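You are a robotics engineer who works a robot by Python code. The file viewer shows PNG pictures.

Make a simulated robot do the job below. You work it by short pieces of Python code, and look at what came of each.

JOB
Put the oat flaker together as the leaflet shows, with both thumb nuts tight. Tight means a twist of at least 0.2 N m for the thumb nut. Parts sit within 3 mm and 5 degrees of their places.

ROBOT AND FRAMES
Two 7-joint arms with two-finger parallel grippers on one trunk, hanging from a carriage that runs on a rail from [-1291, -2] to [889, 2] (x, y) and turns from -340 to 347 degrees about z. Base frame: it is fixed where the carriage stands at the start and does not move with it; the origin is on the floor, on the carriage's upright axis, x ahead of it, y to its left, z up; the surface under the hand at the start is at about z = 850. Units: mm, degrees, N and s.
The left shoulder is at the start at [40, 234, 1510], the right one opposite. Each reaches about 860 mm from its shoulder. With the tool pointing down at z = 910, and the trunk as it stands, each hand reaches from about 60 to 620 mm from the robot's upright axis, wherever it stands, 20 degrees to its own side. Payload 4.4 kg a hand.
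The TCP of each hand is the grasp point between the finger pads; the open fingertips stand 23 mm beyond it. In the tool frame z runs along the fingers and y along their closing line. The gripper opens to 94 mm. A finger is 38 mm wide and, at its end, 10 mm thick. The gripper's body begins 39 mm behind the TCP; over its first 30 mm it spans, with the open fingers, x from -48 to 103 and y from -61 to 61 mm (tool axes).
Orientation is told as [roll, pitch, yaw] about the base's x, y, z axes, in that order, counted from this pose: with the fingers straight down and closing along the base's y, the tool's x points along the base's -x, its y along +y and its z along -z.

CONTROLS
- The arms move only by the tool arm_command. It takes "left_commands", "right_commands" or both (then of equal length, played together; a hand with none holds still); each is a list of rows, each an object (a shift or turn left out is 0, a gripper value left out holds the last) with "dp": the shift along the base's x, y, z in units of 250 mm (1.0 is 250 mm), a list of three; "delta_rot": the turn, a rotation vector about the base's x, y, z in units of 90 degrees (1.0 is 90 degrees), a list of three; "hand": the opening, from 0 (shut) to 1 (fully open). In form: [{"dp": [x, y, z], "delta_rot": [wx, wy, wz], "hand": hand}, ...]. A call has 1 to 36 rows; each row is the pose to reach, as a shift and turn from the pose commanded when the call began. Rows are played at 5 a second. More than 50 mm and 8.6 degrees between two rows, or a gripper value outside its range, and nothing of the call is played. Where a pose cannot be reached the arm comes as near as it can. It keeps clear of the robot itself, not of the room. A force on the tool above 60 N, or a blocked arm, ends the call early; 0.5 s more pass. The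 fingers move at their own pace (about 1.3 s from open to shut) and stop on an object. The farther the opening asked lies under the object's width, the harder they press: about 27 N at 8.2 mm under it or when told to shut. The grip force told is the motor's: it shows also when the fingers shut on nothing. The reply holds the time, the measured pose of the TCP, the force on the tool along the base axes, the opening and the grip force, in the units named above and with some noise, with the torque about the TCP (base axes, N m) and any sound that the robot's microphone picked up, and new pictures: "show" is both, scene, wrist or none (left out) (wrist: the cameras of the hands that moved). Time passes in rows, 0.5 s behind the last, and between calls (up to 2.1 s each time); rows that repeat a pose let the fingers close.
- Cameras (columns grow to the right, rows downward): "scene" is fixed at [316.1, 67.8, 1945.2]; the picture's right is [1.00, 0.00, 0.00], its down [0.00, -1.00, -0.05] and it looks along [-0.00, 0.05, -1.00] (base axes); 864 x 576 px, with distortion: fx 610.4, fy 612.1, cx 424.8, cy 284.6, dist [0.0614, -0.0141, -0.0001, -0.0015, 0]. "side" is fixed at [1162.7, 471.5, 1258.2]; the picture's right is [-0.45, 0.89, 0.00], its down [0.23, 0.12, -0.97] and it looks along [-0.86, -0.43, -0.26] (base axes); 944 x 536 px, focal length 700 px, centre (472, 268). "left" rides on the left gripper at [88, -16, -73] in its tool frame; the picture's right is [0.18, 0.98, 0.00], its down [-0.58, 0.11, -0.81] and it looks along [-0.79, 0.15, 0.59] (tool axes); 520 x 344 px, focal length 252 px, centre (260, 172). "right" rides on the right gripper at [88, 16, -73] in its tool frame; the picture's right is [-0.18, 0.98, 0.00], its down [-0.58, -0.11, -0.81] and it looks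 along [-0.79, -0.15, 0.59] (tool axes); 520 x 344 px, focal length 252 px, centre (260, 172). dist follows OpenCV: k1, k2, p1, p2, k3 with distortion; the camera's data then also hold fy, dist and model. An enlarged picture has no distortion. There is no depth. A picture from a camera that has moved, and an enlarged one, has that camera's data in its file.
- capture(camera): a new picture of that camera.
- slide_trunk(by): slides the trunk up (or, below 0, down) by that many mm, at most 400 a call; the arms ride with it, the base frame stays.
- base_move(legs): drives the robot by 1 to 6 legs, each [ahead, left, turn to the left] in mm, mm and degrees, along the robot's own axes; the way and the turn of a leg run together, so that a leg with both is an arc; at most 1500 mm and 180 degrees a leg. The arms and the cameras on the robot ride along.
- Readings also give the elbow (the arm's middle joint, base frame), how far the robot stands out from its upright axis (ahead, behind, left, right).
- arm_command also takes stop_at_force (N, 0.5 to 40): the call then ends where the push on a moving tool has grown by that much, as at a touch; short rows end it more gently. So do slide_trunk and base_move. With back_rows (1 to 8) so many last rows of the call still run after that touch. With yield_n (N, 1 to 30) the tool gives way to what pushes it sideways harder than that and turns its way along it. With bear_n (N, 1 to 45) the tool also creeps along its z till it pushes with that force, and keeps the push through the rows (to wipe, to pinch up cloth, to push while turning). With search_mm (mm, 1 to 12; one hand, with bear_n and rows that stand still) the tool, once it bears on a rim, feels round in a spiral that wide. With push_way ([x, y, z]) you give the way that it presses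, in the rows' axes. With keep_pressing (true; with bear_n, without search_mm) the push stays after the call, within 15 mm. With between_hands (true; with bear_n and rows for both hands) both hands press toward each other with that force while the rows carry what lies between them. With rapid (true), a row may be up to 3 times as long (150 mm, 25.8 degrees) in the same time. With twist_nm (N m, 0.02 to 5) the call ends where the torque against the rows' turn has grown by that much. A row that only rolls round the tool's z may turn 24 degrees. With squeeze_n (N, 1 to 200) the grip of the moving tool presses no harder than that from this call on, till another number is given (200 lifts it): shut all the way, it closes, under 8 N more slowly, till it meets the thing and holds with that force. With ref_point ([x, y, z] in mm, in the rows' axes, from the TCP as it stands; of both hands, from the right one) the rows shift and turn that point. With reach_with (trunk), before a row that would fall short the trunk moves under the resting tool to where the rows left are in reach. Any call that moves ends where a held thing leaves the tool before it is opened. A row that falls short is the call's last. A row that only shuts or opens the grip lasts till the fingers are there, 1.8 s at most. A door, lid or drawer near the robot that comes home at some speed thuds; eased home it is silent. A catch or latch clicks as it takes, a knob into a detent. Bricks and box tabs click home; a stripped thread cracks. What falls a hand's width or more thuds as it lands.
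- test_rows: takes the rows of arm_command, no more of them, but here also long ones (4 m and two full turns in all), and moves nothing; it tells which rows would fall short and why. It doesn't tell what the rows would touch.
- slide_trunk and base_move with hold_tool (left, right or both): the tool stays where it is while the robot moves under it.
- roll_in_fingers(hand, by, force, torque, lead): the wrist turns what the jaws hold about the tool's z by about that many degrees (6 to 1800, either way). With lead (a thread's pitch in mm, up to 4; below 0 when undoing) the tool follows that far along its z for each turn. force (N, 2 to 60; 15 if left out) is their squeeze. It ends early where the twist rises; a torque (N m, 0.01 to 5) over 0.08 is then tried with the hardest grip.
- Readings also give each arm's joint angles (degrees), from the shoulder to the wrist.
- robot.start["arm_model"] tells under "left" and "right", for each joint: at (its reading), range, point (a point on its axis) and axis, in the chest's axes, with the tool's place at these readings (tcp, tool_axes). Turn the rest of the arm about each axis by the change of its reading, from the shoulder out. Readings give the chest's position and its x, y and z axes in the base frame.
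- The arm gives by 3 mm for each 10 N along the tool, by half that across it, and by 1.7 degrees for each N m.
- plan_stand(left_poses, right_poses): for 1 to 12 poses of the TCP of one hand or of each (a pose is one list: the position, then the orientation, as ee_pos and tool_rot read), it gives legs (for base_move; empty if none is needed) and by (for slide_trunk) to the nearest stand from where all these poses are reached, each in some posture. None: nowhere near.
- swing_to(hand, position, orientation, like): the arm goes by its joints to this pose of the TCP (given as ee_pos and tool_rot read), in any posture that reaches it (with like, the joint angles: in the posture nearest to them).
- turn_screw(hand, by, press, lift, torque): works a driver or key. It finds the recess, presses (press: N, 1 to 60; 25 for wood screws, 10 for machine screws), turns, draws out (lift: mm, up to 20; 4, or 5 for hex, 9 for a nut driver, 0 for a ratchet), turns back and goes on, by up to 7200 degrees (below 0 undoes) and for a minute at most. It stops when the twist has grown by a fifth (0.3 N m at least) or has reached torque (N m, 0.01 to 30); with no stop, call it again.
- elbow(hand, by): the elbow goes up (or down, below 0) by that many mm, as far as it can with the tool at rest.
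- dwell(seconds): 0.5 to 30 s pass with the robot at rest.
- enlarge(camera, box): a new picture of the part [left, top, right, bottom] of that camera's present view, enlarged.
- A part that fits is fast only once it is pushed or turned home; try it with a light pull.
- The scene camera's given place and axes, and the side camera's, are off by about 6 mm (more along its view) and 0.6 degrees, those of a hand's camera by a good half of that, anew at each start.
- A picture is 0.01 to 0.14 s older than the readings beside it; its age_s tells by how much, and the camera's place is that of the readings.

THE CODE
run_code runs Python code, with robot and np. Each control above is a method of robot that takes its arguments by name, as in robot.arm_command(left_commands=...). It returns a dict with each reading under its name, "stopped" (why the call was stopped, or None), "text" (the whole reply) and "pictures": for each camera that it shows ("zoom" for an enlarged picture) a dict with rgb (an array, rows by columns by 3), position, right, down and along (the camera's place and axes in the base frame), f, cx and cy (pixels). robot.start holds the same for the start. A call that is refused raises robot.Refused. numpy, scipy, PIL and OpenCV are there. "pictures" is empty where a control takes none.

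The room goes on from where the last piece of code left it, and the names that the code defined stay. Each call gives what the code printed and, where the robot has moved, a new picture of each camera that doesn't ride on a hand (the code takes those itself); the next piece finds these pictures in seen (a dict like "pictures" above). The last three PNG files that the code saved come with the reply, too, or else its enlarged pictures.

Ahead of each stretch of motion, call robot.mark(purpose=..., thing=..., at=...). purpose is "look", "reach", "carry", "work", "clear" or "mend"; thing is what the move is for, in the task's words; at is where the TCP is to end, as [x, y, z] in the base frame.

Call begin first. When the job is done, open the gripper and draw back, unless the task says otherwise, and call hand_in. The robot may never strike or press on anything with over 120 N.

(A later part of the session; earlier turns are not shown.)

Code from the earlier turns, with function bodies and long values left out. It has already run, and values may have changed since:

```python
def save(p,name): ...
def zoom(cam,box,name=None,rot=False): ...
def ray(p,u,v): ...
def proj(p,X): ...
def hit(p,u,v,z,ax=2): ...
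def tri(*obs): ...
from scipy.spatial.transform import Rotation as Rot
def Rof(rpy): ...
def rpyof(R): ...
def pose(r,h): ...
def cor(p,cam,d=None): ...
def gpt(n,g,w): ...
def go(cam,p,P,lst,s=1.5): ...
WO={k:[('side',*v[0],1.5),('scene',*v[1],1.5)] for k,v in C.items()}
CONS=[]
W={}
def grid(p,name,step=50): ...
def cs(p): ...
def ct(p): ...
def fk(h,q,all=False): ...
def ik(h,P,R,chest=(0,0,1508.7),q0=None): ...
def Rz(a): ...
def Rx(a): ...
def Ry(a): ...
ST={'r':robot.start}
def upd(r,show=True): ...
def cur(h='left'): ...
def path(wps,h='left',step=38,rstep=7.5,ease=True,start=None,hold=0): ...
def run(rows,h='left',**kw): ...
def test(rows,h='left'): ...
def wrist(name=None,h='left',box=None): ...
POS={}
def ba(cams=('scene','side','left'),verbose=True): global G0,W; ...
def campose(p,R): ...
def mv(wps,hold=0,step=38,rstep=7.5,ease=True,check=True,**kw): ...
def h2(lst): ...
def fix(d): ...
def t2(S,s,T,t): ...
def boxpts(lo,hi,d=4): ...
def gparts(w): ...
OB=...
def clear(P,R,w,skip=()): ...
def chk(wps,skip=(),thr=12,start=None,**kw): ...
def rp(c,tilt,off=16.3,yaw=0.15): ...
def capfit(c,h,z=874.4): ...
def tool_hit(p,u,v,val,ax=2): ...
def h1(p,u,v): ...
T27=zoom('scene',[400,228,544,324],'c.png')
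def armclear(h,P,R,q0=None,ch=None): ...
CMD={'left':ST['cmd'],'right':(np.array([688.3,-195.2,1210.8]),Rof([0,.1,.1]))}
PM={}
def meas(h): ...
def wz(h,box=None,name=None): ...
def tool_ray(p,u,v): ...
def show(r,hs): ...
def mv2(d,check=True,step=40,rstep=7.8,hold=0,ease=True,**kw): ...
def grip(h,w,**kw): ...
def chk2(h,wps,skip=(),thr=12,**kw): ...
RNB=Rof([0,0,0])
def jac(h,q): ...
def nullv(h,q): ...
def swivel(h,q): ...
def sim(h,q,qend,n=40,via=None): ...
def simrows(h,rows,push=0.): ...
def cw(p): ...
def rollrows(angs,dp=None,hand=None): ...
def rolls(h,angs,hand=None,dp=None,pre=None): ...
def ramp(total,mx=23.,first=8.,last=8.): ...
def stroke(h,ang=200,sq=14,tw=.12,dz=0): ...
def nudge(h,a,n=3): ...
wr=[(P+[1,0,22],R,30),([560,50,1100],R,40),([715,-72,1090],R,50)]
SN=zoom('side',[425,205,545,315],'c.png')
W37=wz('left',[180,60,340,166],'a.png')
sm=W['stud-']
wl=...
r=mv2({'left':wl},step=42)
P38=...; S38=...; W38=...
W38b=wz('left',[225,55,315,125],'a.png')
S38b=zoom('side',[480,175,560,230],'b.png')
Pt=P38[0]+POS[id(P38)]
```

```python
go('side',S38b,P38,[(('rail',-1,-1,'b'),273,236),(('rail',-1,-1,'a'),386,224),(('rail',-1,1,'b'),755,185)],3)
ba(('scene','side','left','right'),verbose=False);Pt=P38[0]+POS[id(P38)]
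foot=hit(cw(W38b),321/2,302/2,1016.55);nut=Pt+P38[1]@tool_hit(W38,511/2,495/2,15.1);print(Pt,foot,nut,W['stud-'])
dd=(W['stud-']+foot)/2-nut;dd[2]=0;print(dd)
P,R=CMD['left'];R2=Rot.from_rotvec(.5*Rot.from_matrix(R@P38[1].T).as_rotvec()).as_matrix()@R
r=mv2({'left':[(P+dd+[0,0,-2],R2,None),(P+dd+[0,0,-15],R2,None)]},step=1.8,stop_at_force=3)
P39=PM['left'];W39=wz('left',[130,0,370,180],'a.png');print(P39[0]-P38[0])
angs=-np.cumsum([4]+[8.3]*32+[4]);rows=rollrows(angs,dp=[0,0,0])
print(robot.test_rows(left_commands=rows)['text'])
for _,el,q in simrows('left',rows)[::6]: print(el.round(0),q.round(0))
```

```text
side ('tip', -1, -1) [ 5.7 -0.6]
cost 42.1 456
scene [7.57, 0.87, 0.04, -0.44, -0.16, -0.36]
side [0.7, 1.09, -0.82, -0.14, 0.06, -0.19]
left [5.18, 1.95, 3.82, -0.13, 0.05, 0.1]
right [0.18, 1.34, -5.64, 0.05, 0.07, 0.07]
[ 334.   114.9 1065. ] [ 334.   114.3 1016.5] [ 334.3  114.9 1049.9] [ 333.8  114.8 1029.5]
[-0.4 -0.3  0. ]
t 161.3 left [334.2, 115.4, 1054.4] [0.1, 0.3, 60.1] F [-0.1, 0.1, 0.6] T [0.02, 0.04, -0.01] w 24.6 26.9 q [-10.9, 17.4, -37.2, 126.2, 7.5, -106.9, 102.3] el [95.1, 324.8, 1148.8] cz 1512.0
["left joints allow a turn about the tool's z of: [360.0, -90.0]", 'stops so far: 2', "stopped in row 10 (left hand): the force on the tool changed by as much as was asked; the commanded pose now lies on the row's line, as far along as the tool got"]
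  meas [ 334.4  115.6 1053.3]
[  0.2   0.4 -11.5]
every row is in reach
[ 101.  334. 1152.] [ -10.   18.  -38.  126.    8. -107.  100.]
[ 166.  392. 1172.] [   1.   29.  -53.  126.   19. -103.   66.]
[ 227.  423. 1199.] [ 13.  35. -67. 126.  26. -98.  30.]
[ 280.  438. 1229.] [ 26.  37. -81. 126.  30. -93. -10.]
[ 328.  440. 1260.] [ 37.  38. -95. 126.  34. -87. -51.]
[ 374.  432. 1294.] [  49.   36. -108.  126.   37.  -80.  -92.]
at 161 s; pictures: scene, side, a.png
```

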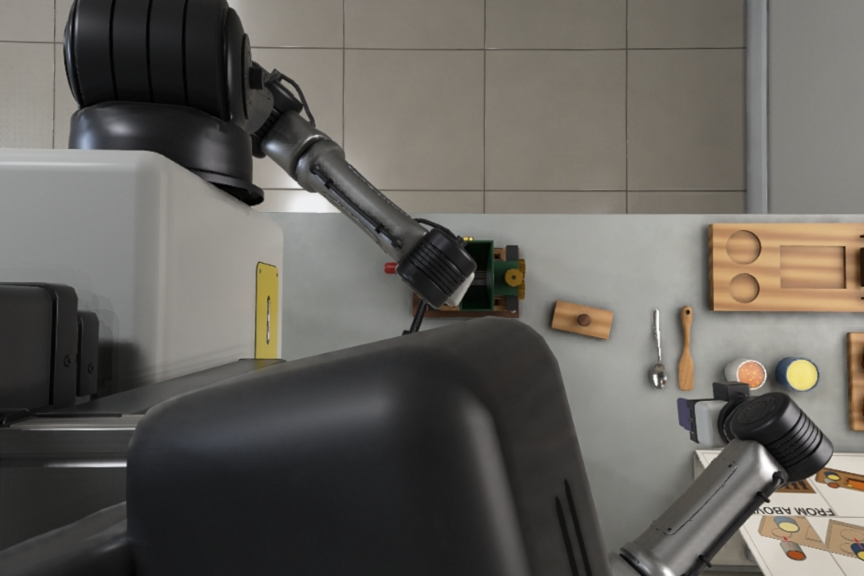

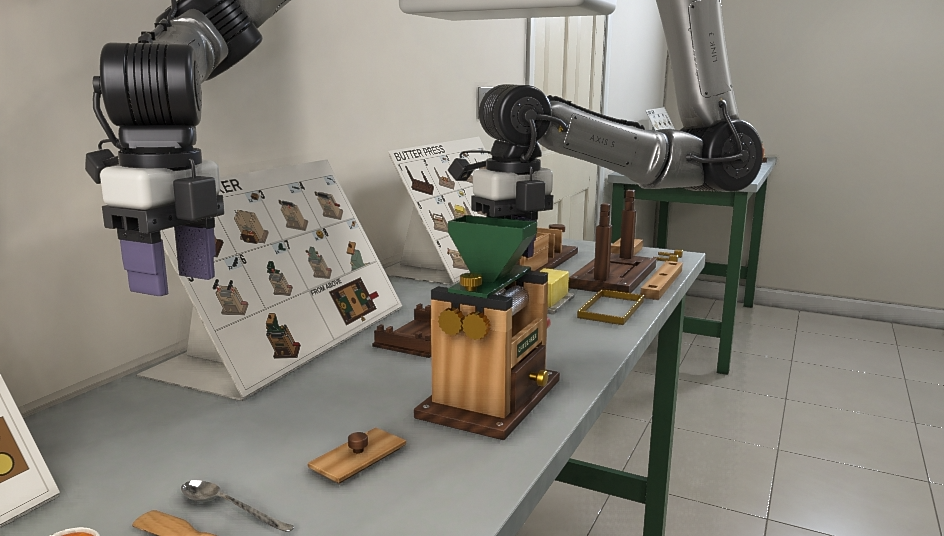

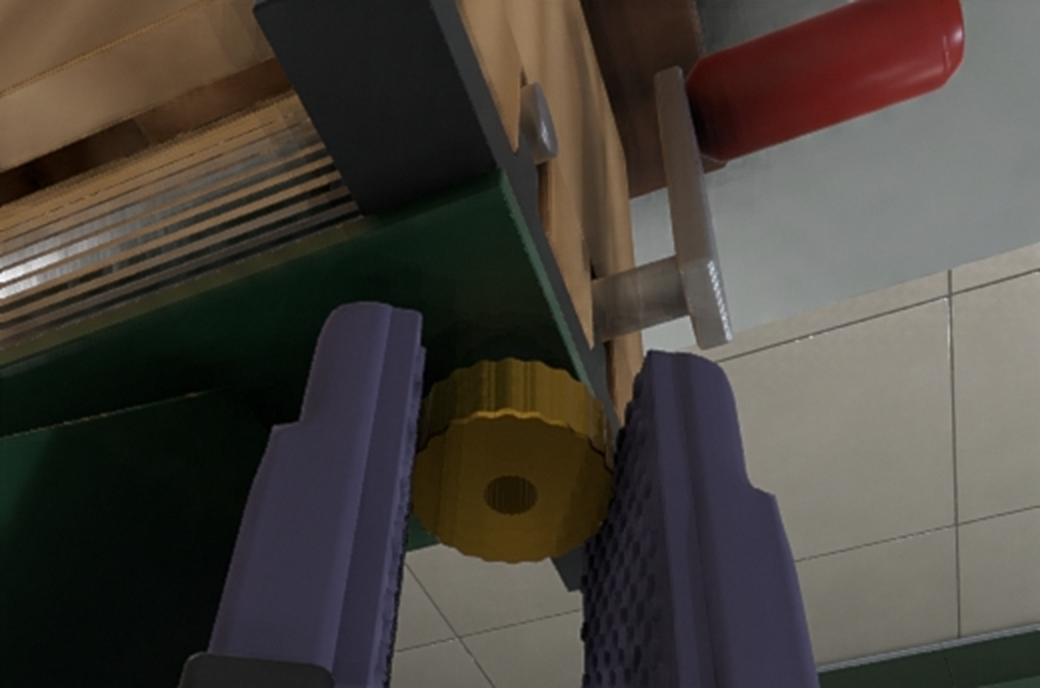

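```python
robot.mark(purpose='work',thing='second thumb nut',at=[sm[0],sm[1],1050.5])
CMD['left']=(CMD['left'][0],Rof([0,0,60]))
rows=rolls('left',ramp(-280,mx=14,first=6,last=6))
print(robot.test_rows(left_commands=rows)['text'])
r=robot.arm_command(left_commands=rows,bear_n=4,twist_nm=0.15);show(r,['left']);P40=meas('left');CMD['left']=P40[:2];print(P40[0])
S40=zoom('side',[465,175,575,260],'b.png')
```

```text
every row is in reach
t 166.1 left [334.0, 115.3, 1051.2] [0.0, 0.0, 139.6] F [0.4, -0.3, 3.5] T [-0.09, 0.02, 0.0] w 24.2 27.5 q [53.4, 34.6, -113.0, 126.1, 38.3, -77.5, -116.3] el [392.8, 424.2, 1310.6] cz 1512.0
["left joints allow a turn about the tool's z of: [80.0, -360.0]", 'stops so far: 2']
[ 334.4  116.  1051.7]
at 166 s; pictures: scene, side, b.png
```

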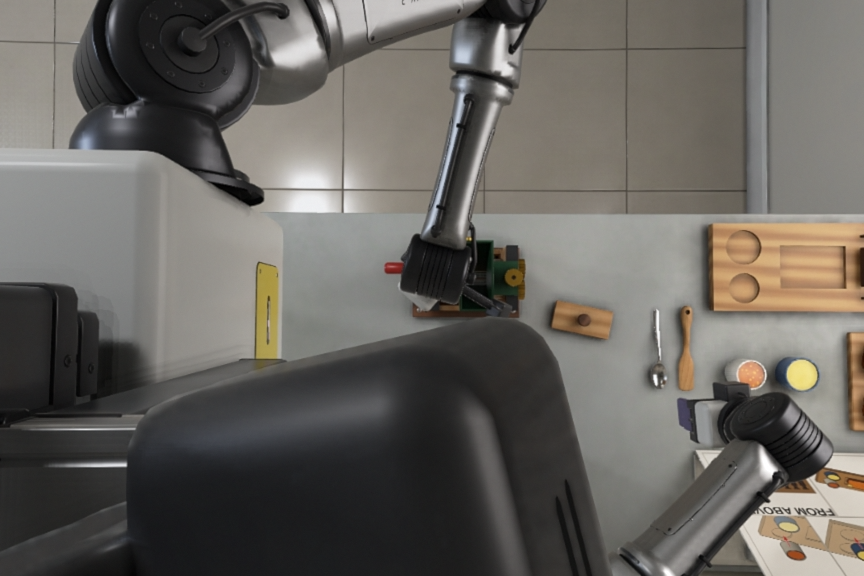

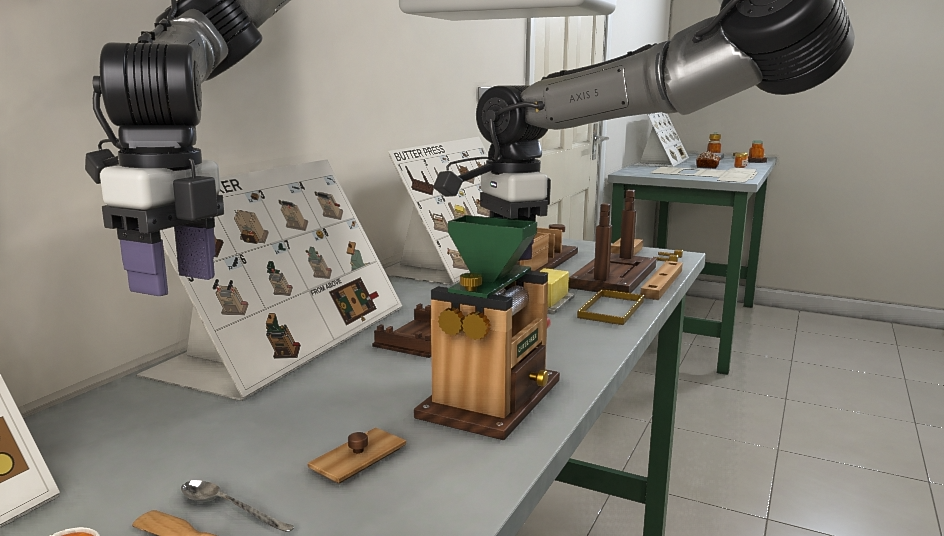

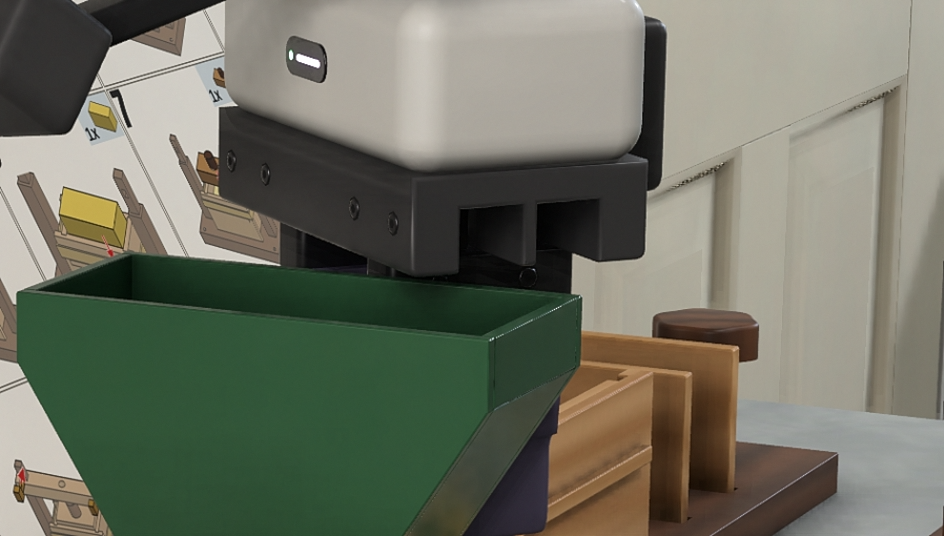

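```python
h='left';CMD[h]=(CMD[h][0],Rof([0,0,140]))
r=robot.arm_command(left_commands=rolls(h,ramp(280),pre=29.6,dp=[0,0,.7]));show(r,[h]);ST['handleft']=29.6;P41=meas(h);CMD[h]=(P41[0],Rof([0,0,60]));print(P41[0])
W41=wz('left',[130,0,370,180],'a.png');S41=zoom('side',[480,185,560,240],'b.png')
```

```text
t 170.4 left [333.5, 115.5, 1050.7] [-0.1, 0.2, 60.2] F [-0.7, -0.2, -0.4] T [0.02, 0.02, -0.02] w 29.3 0.0 q [-12.5, 15.5, -35.3, 126.0, 5.4, -106.6, 99.5] el [83.8, 317.9, 1148.6] cz 1511.4
["left joints allow a turn about the tool's z of: [360.0, -80.0]", 'stops so far: 2']
[ 333.9  115.8 1050.1]
at 170 s; pictures: scene, side, a.png, b.png
```

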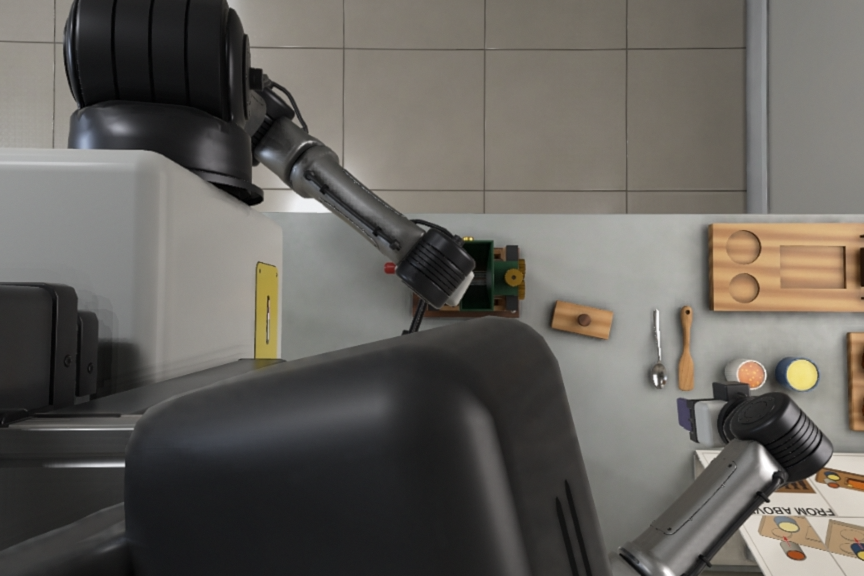

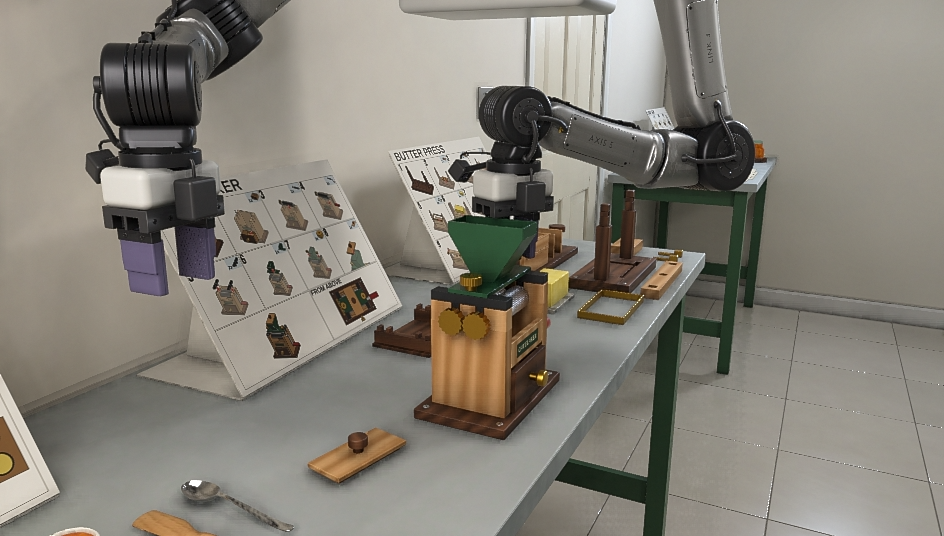

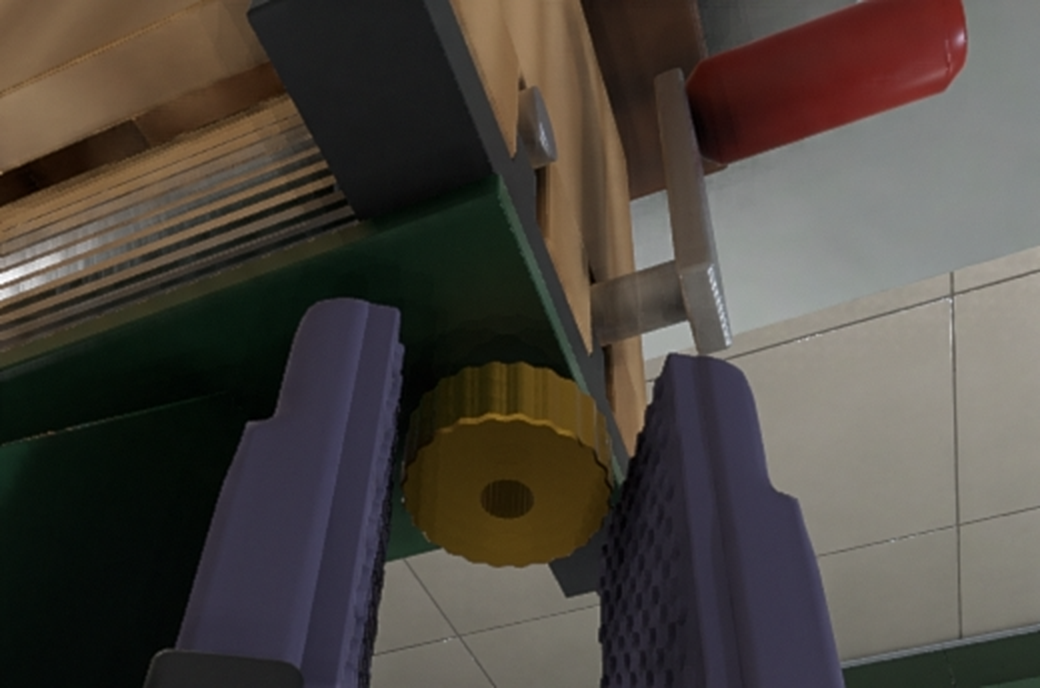

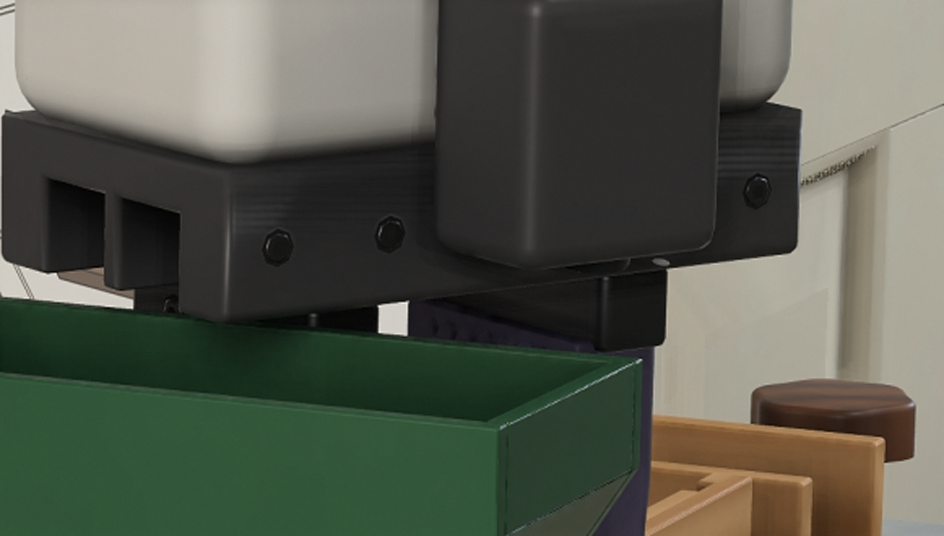

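```python
go('side',S41,P41,[(('rail',-1,-1,'b'),278,247),(('rail',-1,-1,'a'),389,234),(('rail',-1,1,'b'),757,191)],3)
WO['pl--'].append(('left',W41,499/2,190/2,1.5))
WO['nutB on']=[('left',W41,507/2,499/2,.7),('left',W41,507/2,499/2,.7)];W['nutB on']=np.array([333.8,114.8,1037.])
CONS.append(lambda w:list((w['nutB on'][:2]-w['stud-'][:2])/.2))
ba(('scene','side','left','right'),verbose=False);Pt=P41[0]+POS[id(P41)];print(Pt,W['nutB on'],'in tool',P41[1].T@(W['nutB on']-Pt))
print('first nut top when tight',hit(cs(SN),404,344,453.8,0))
```

```text
side ('tip', -1, -1) [ 5.6 -0.6]
cost 44.4 473
scene [7.79, 0.8, 0.22, -0.44, -0.17, -0.35]
side [0.69, 1.23, -0.79, -0.14, 0.06, -0.18]
left [5.18, 1.97, 3.87, -0.12, 0.05, 0.1]
right [0.2, 1.37, -5.6, 0.07, 0.06, 0.07]
[ 333.7  115.5 1051.3] [ 334.1  114.7 1037.5] in tool [ 0.4 -0.7 13.8]
first nut top when tight [ 453.8  115.4 1033.3]
at 170 s; pictures: none, as the robot has not moved
```

```python
def stroke(h,ang=200,sq=14,tw=.12,shift=None):
    rows=rolls(h,ramp(-ang),pre=0)
    if shift is not None:
        d=(np.array(shift,float)/250).tolist();rows=[{'dp':d}]+[dict(x,dp=d) for x in rows];CMD[h]=(CMD[h][0]+shift,CMD[h][1])
    t=robot.test_rows(**{h+'_commands':rows})['text']
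    assert 'every row is in reach' in t,t
    r=robot.arm_command(**{h+'_commands':rows},squeeze_n=sq,twist_nm=tw);show(r,[h]);ST['hand'+h]=0;m=meas(h)
    if r['stopped'] is not None: CMD[h]=m[:2];return r
    r=robot.arm_command(**{h+'_commands':rolls(h,ramp(ang),pre=29.6)});show(r,[h]);ST['hand'+h]=29.6;m=meas(h)
    if r['stopped'] is not None: CMD[h]=m[:2]
    return r
for i in range(2):
    r=stroke('left',320,shift=np.array([.2,-.6,0]) if i==0 else None)
    if r['stopped'] is not None: break
P42=PM['left'];W42=wz('left',[130,0,370,180],'a.png');S42=zoom('side',[480,185,560,240],'b.png')
```

```text
t 174.7 left [334.0, 116.1, 1050.0] [0.3, 0.0, 100.0] F [-1.0, 2.8, -0.3] T [0.11, -0.05, 0.04] w 24.6 13.0 q [62.5, 30.5, -123.8, 126.0, 40.0, -71.1, -148.1] el [427.3, 402.4, 1340.4] cz 1510.1
["left joints allow a turn about the tool's z of: [40.0, -360.0]", 'stops so far: 2']
t 178.8 left [334.7, 117.0, 1050.8] [0.1, 0.0, 59.9] F [0.9, 0.1, -0.8] T [0.01, 0.0, 0.03] w 29.8 0.1 q [-12.0, 15.8, -35.9, 125.8, 5.7, -106.8, 99.9] el [90.1, 320.0, 1146.3] cz 1510.6
["left joints allow a turn about the tool's z of: [360.0, -80.0]", 'stops so far: 2']
t 183.3 left [334.0, 116.1, 1050.6] [0.0, 0.3, 99.7] F [0.2, 2.9, 0.2] T [0.06, 0.01, -0.01] w 24.9 13.1 q [62.4, 30.4, -123.9, 125.9, 39.5, -70.9, -148.2] el [428.4, 400.6, 1341.3] cz 1510.5
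["left joints allow a turn about the tool's z of: [40.0, -360.0]", 'stops so far: 2']
t 187.4 left [334.0, 115.6, 1051.6] [0.0, 0.2, 60.3] F [-0.6, -0.5, -0.5] T [0.03, 0.01, -0.02] w 30.0 0.0 q [-11.7, 16.3, -36.3, 125.9, 6.2, -106.6, 101.1] el [89.4, 323.0, 1151.2] cz 1511.4
["left joints allow a turn about the tool's z of: [360.0, -80.0]", 'stops so far: 2']
at 187 s; pictures: scene, side, a.png, b.png
```

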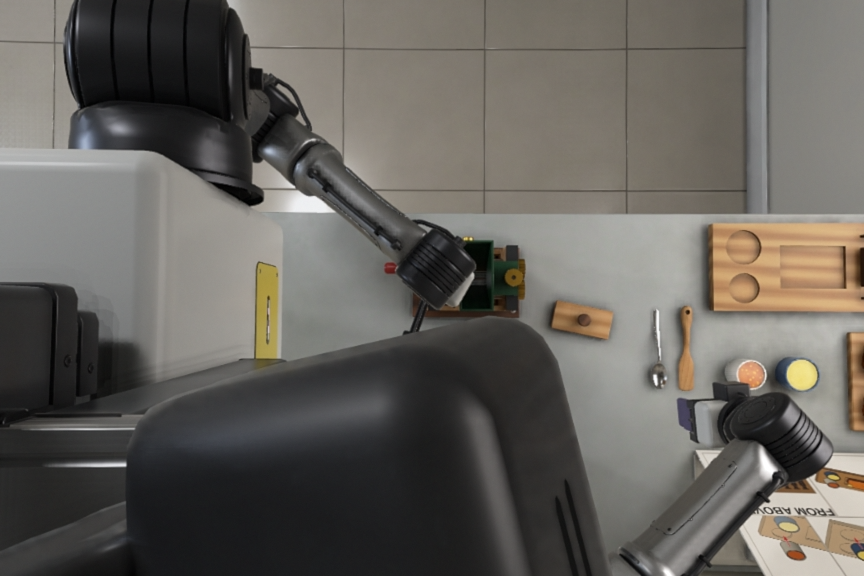

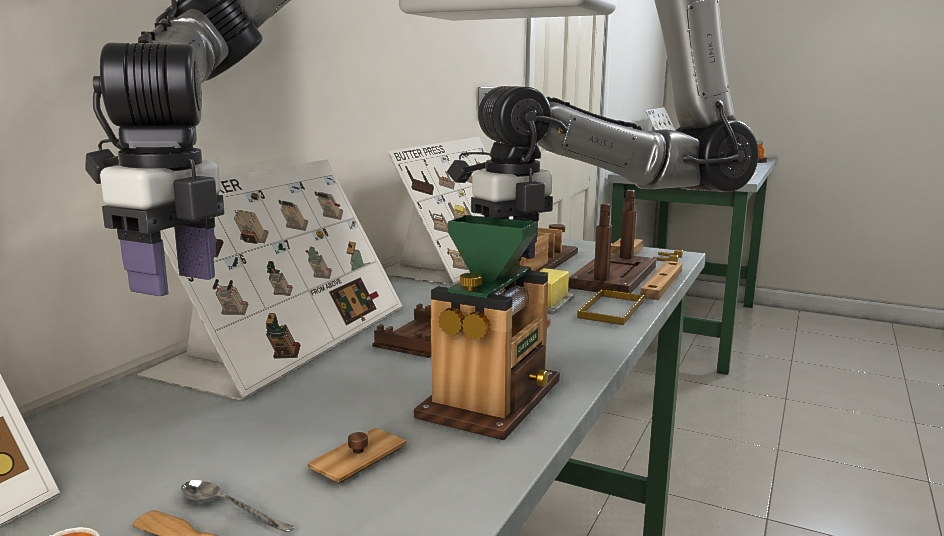

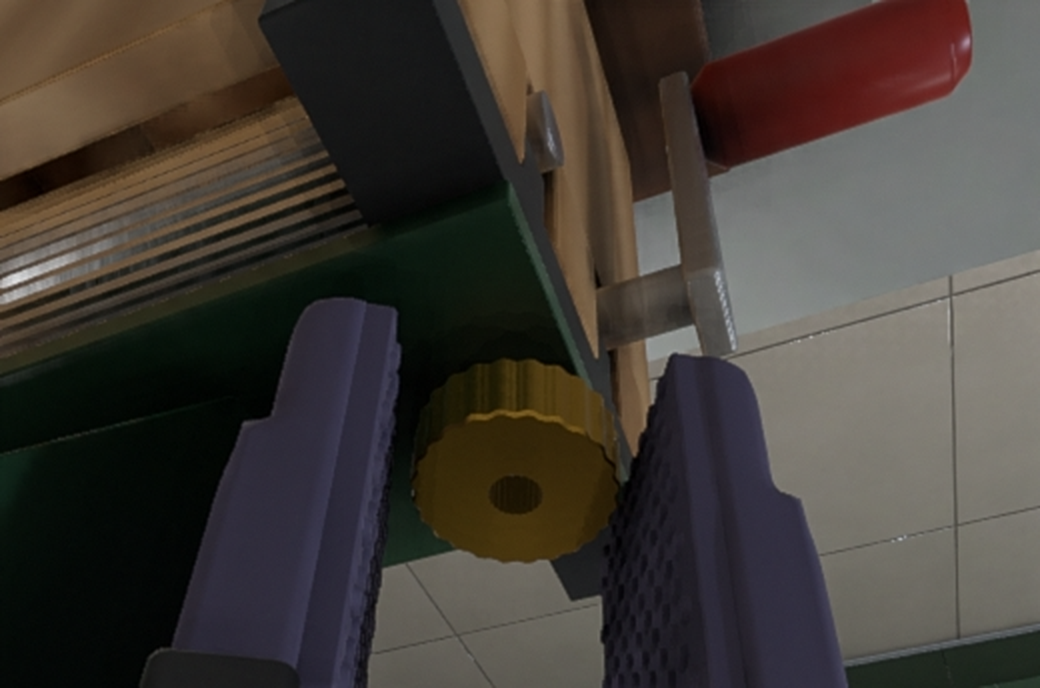

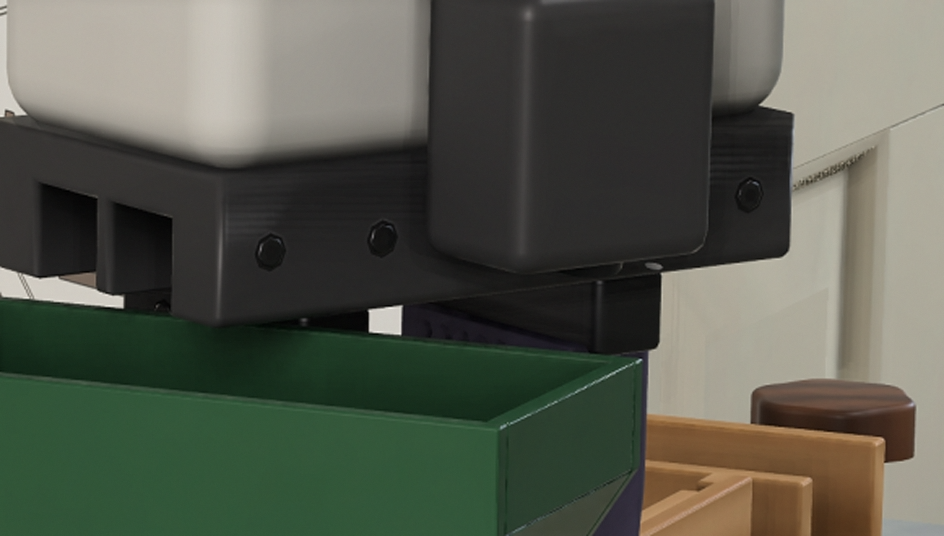

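```python
for i in range(2):
    r=stroke('left',320)
    if r['stopped'] is not None: break
P43=PM['left'];W43=wz('left',[130,0,370,180],'a.png');S43=zoom('side',[480,185,560,240],'b.png')
```

```text
t 191.7 left [334.3, 115.3, 1050.1] [-0.1, 0.2, 99.7] F [-2.7, 0.7, 0.0] T [-0.02, 0.0, -0.02] w 24.7 11.8 q [62.7, 30.1, -124.2, 125.9, 39.7, -71.0, -147.7] el [433.1, 399.0, 1339.1] cz 1510.5
["left joints allow a turn about the tool's z of: [40.0, -360.0]", 'stops so far: 2']
t 196.0 left [333.2, 116.2, 1051.1] [0.3, 0.4, 60.0] F [-0.3, -0.5, -0.5] T [0.06, -0.01, -0.02] w 29.9 0.1 q [-11.5, 16.7, -36.4, 125.8, 7.0, -106.7, 101.1] el [91.0, 325.5, 1149.8] cz 1511.2
["left joints allow a turn about the tool's z of: [360.0, -80.0]", 'stops so far: 2']
t 199.9 left [334.1, 115.7, 1050.4] [-0.2, 0.2, 160.5] F [0.6, 0.3, 0.7] T [-0.07, 0.01, 0.01] w 24.8 11.7 q [49.3, 35.7, -108.6, 125.9, 37.1, -79.9, -98.3] el [377.8, 428.8, 1293.8] cz 1511.7
["left joints allow a turn about the tool's z of: [100.0, -340.0]", 'stops so far: 2', 'stopped in row 15 (left hand): the torque grew by the amount asked; the commanded pose is now the measured one']
at 200 s; pictures: scene, side, a.png, b.png
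```

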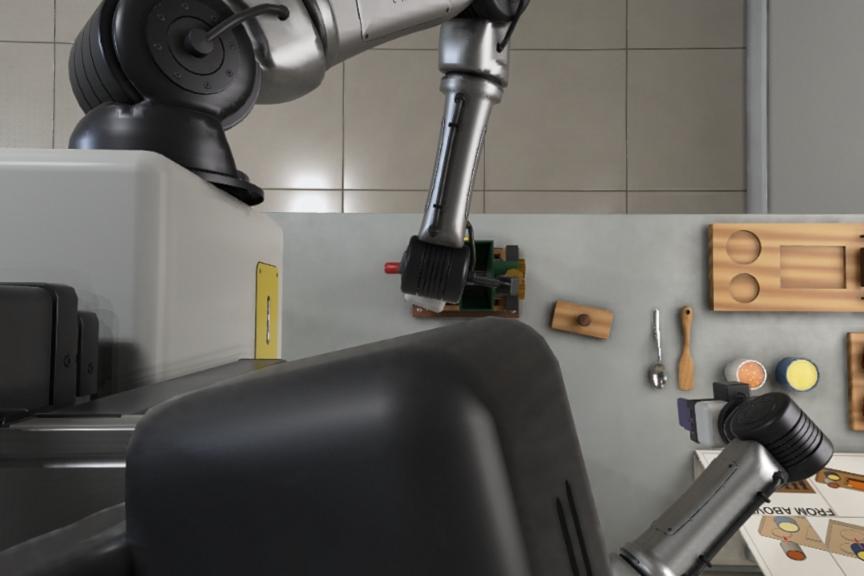

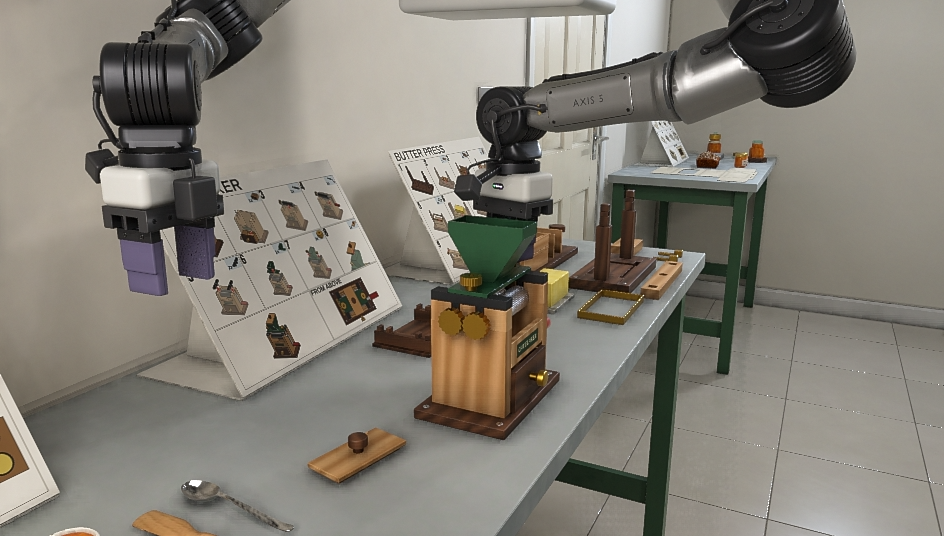

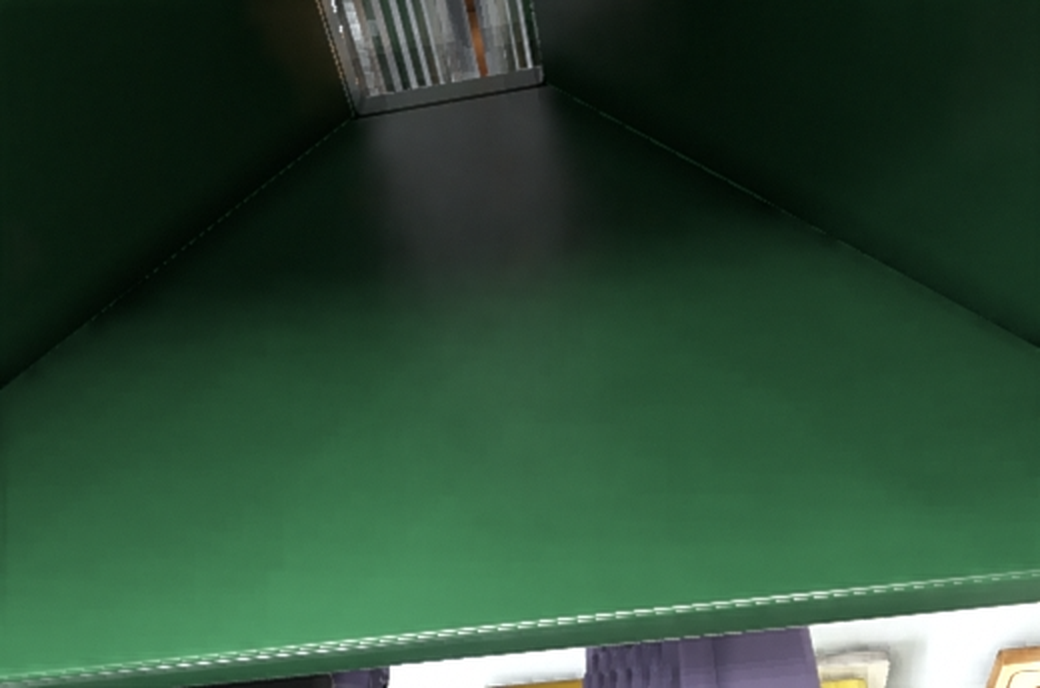

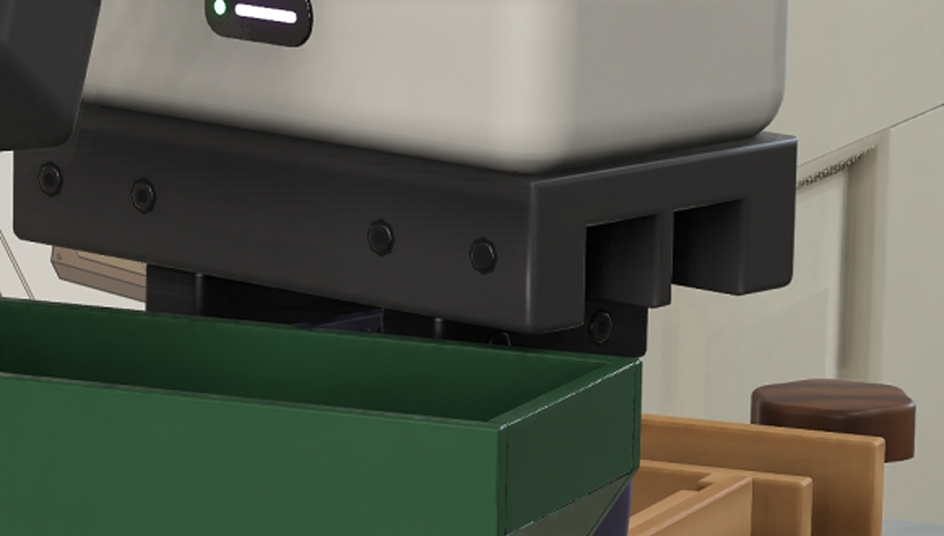

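```python
h='left'
rows=rolls(h,-np.arange(1,16)*5.,pre=0)
print(robot.test_rows(left_commands=rows)['text'])
r=robot.arm_command(left_commands=rows,squeeze_n=200,twist_nm=.32);show(r,[h]);m=meas(h);CMD[h]=m[:2]
S44=zoom('side',[480,185,580,290],'b.png')
```

```text
every row is in reach
t 201.5 left [333.8, 115.8, 1050.4] [-0.1, 0.4, 148.6] F [-0.6, 0.0, 0.2] T [0.07, -0.01, -0.03] w 24.3 26.5 q [52.0, 34.9, -111.8, 126.0, 37.5, -78.2, -108.1] el [385.3, 424.9, 1307.0] cz 1511.7
["left joints allow a turn about the tool's z of: [90.0, -360.0]", 'stops so far: 2', 'stopped in row 4 (left hand): the torque grew by the amount asked; the commanded pose is now the measured one']
at 202 s; pictures: scene, side, b.png
```

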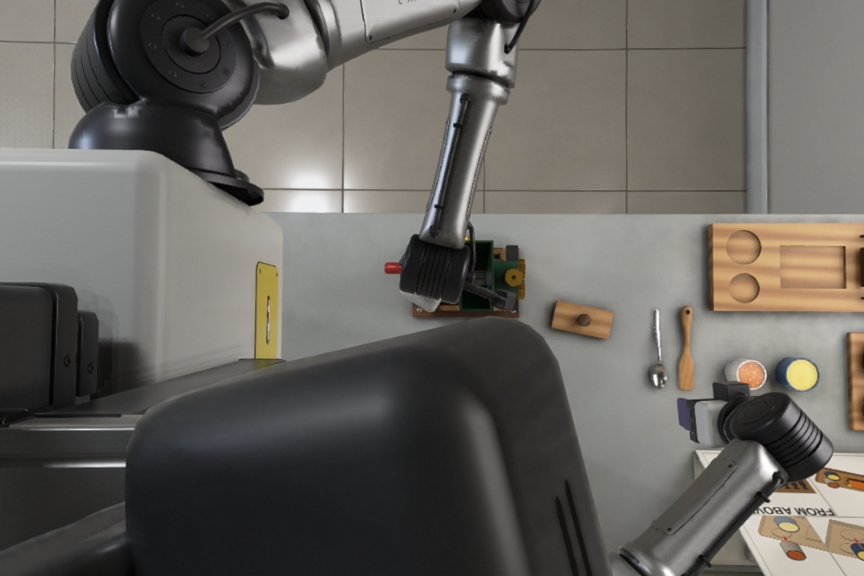

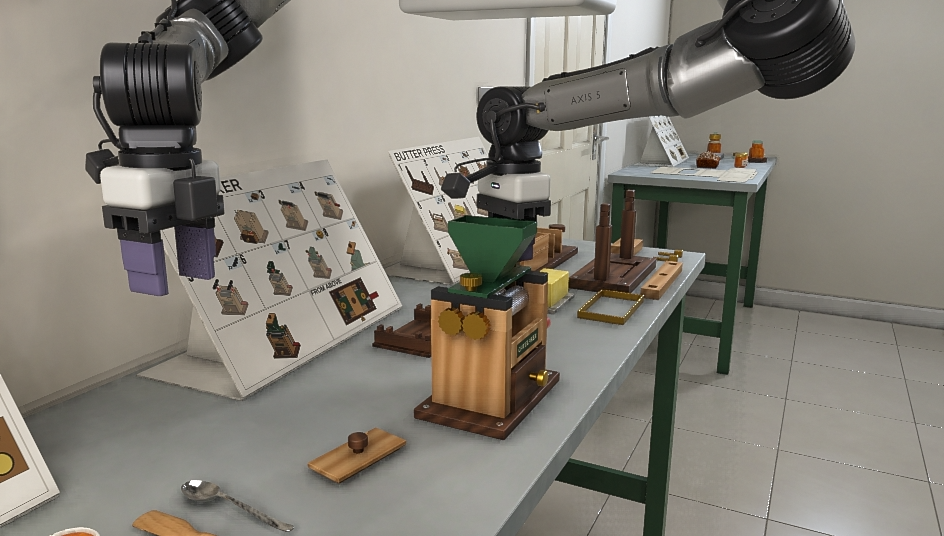

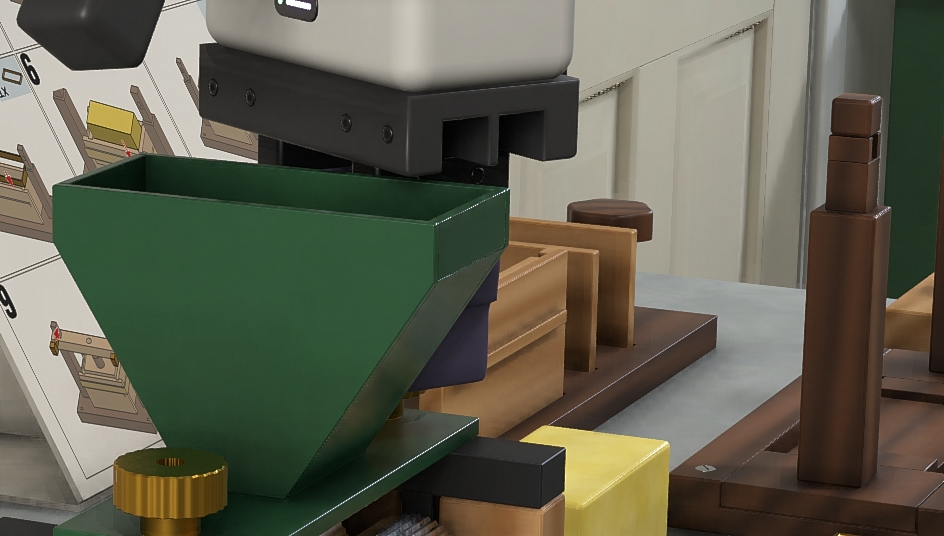

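```python
SL=zoom('side',[300,420,412,490],'a.png');TL=zoom('scene',[540,288,624,346],'b.png')
```

```text
at 202 s; pictures: a.png, b.png
```

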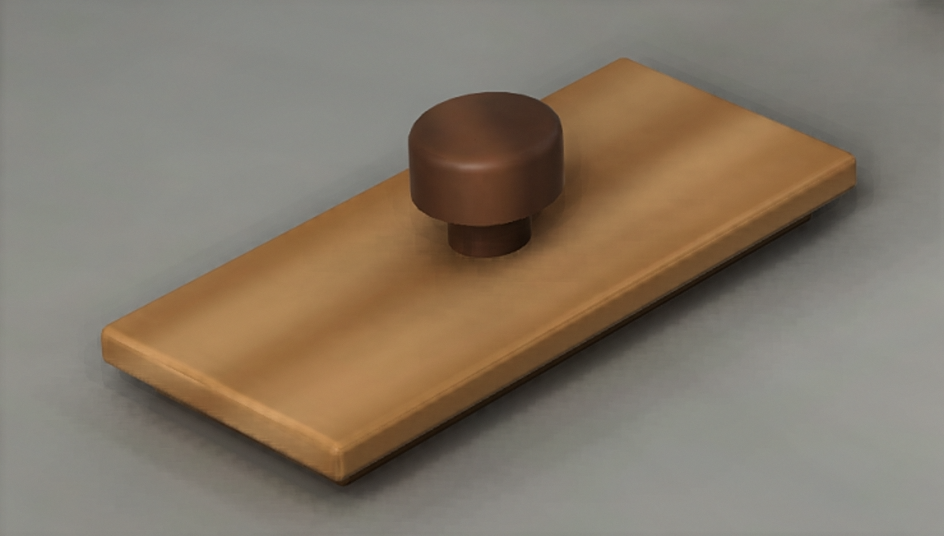

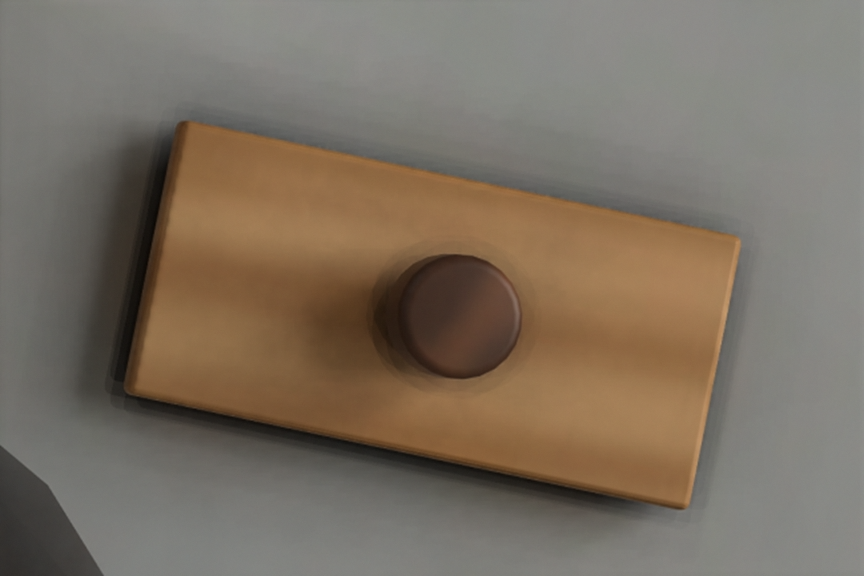

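```python
lc=[t2(SL,s,TL,t)[0] for s,t in [((100,331),(690,510)),((342,453),(742,238)),((858,159),(184,120)),((624,56),(131,394))]];kn=t2(SL,(486,130),TL,(461,316));print(np.array(lc),np.mean(lc,0),kn)
d=(lc[0]-lc[3]+lc[1]-lc[2])/2;yawL=np.degrees(np.arctan2(d[1],d[0]));print(yawL,np.linalg.norm(d),np.linalg.norm(lc[1]-lc[0]),'plate bottom',hit(cs(SL),342,482,lc[1][0],0))
P,R=CMD['left'];ST['held']=0;OB['nut+']=([441,102,1016],[467,128.5,1033.5])
GLd=np.r_[(np.mean(lc,0)[:2]+kn[0][:2])/2,888.];RL=Rof([0,0,yawL-180])
robot.mark(purpose='clear',thing='second thumb nut',at=(P+[0,0,72]).tolist())
r=grip('left',29.6)
wl=[(P+[-2,0,30],R,30),(P+[4,0,73],R,32),([440,100,1128],Rof([0,0,154]),40),([575,58,1050],Rof([0,0,164]),None),(GLd+[0,0,45],RL,40)]
chk2('left',wl+[(GLd,RL,34)],skip=('lid','stud-'),step=45)
rows=path(wl,h='left',start=(P,R,29.6),step=45);print(robot.test_rows(left_commands=rows)['text'])
o=simrows('left',rows);print([e.round(0).tolist() for _,e,_ in o],o[-1][2])
```

```text
[[644.6  16.4 859.9]
 [654.   64.9 859.7]
 [555.   84.9 859.6]
 [545.3  36.3 860.2]] [599.7  50.6 859.8] (array([599.6,  50.6, 877.6]), [0.2, 0.2])
-11.378034242576796 101.19413761970577 49.414836788381834 plate bottom [654.   64.9 855.2]
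t 202.5 left [333.8, 115.8, 1050.4] [-0.1, 0.4, 149.1] F [0.3, -0.1, -0.5] T [0.0, 0.04, -0.03] w 29.6 0.0 q [51.9, 35.0, -111.6, 126.0, 37.4, -78.3, -107.7] el [385.5, 425.4, 1305.9] cz 1511.7
["left joints allow a turn about the tool's z of: [90.0, -360.0]", 'stops so far: 2']
0 [ 330.9  116.2 1072.3] [(7.4, 'fing-1', 'hopper'), (9.1, 'tip-1', 'hopper')] [(114, 'hopper'), (167, 'stud-')]
1 [ 334.4  116.2 1117.4] [(8.6, 'tip-1', 'hopper'), (27.9, 'tip1', 'hopper')] [(157, 'hopper'), (212, 'stud-')]
checked 14 [  47.    3.  -96.   41.   64.  -54. -142.]
every row is in reach
[[390.0, 428.0, 1311.0], [402.0, 432.0, 1329.0], [408.0, 432.0, 1339.0], [419.0, 427.0, 1352.0], [430.0, 418.0, 1360.0], [439.0, 404.0, 1361.0], [447.0, 382.0, 1355.0], [452.0, 358.0, 1344.0], [453.0, 336.0, 1332.0], [450.0, 318.0, 1317.0], [443.0, 294.0, 1299.0], [435.0, 273.0, 1283.0], [430.0, 262.0, 1276.0]] [  51.6    8.9  -98.    55.4   62.9  -58.9 -134. ]
at 203 s; pictures: scene, side
```

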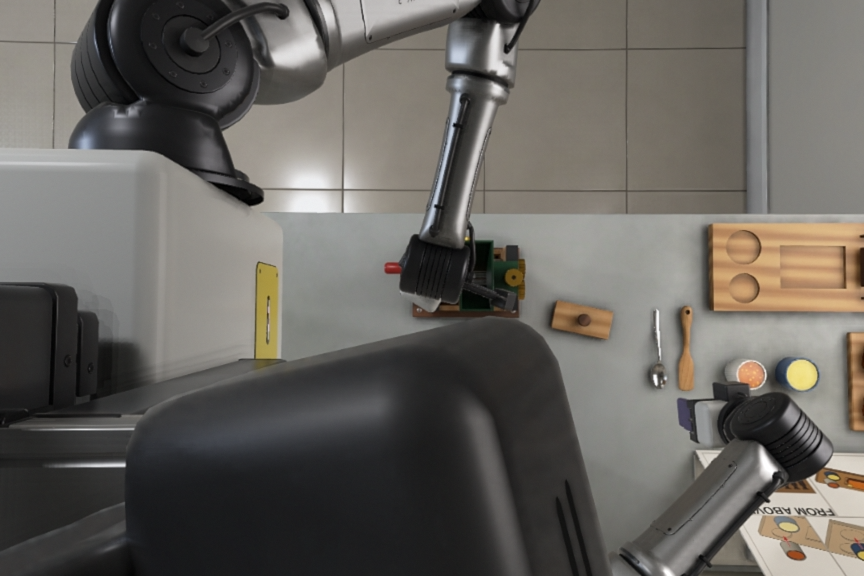

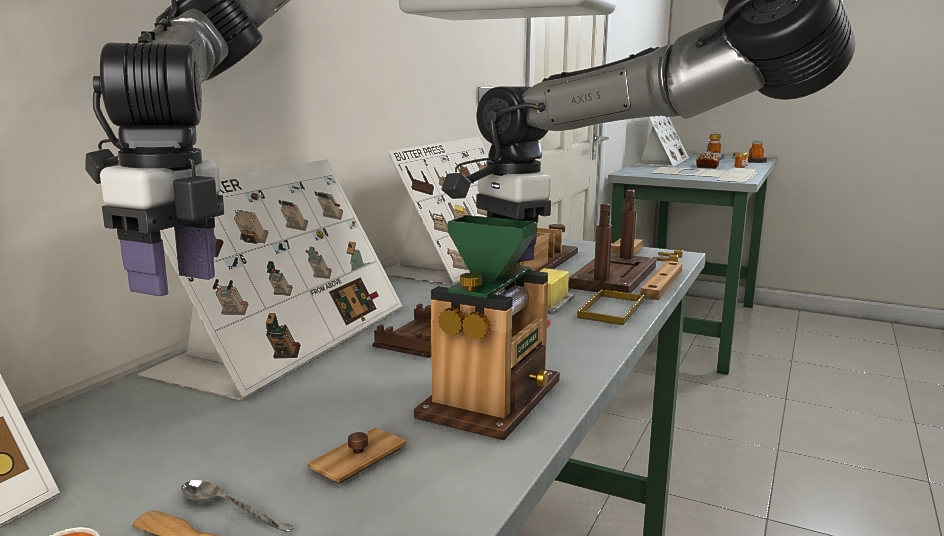

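```python
wl=[(P+[-3,0,28],R,30),(P+[-7,-4,60],R,30),(P+[-3,-8,80],R,32),([355,102,1138],Rof([0,0,150]),34),([450,92,1133],Rof([0,0,155]),40),([575,58,1050],Rof([0,0,164]),None),(GLd+[0,0,45],RL,40)]
chk2('left',wl,skip=('lid','stud-'),step=36,thr=20)
robot.mark(purpose='reach',thing='lid',at=GLd.tolist())
r=mv2({'left':wl},step=36)
if r:
    P45=PM['left'];W45=wz('left',[130,0,390,172],'a.png');S45=zoom('side',[290,340,440,490],'b.png');T45=zoom('scene',[400,222,544,318],'c.png')
```

```text
0 [ 331.   116.2 1068.2] [(7.4, 'fing-1', 'hopper'), (9.1, 'tip-1', 'hopper')] [(110, 'hopper'), (163, 'stud-')]
1 [ 326.5  113.8 1100.5] [(13.5, 'tip-1', 'hopper'), (16.8, 'fing-1', 'hopper')] [(142, 'hopper'), (196, 'stud-')]
checked 16 [  52.    9.  -98.   56.   63.  -59. -134.]
t 206.2 left [600.0, 50.7, 933.2] [0.0, -0.2, 168.8] F [0.7, -0.2, -0.4] T [0.02, 0.01, 0.0] w 39.9 0.1 q [50.9, 9.0, -96.6, 55.2, 62.2, -59.5, -135.1] el [425.7, 260.9, 1271.4] cz 1511.7
["left joints allow a turn about the tool's z of: [40.0, -340.0]", 'stops so far: 2']
  rows 16 meas-cmd [ 0.6  0.5 -0.8]
at 206 s; pictures: scene, side, a.png, b.png, c.png
```

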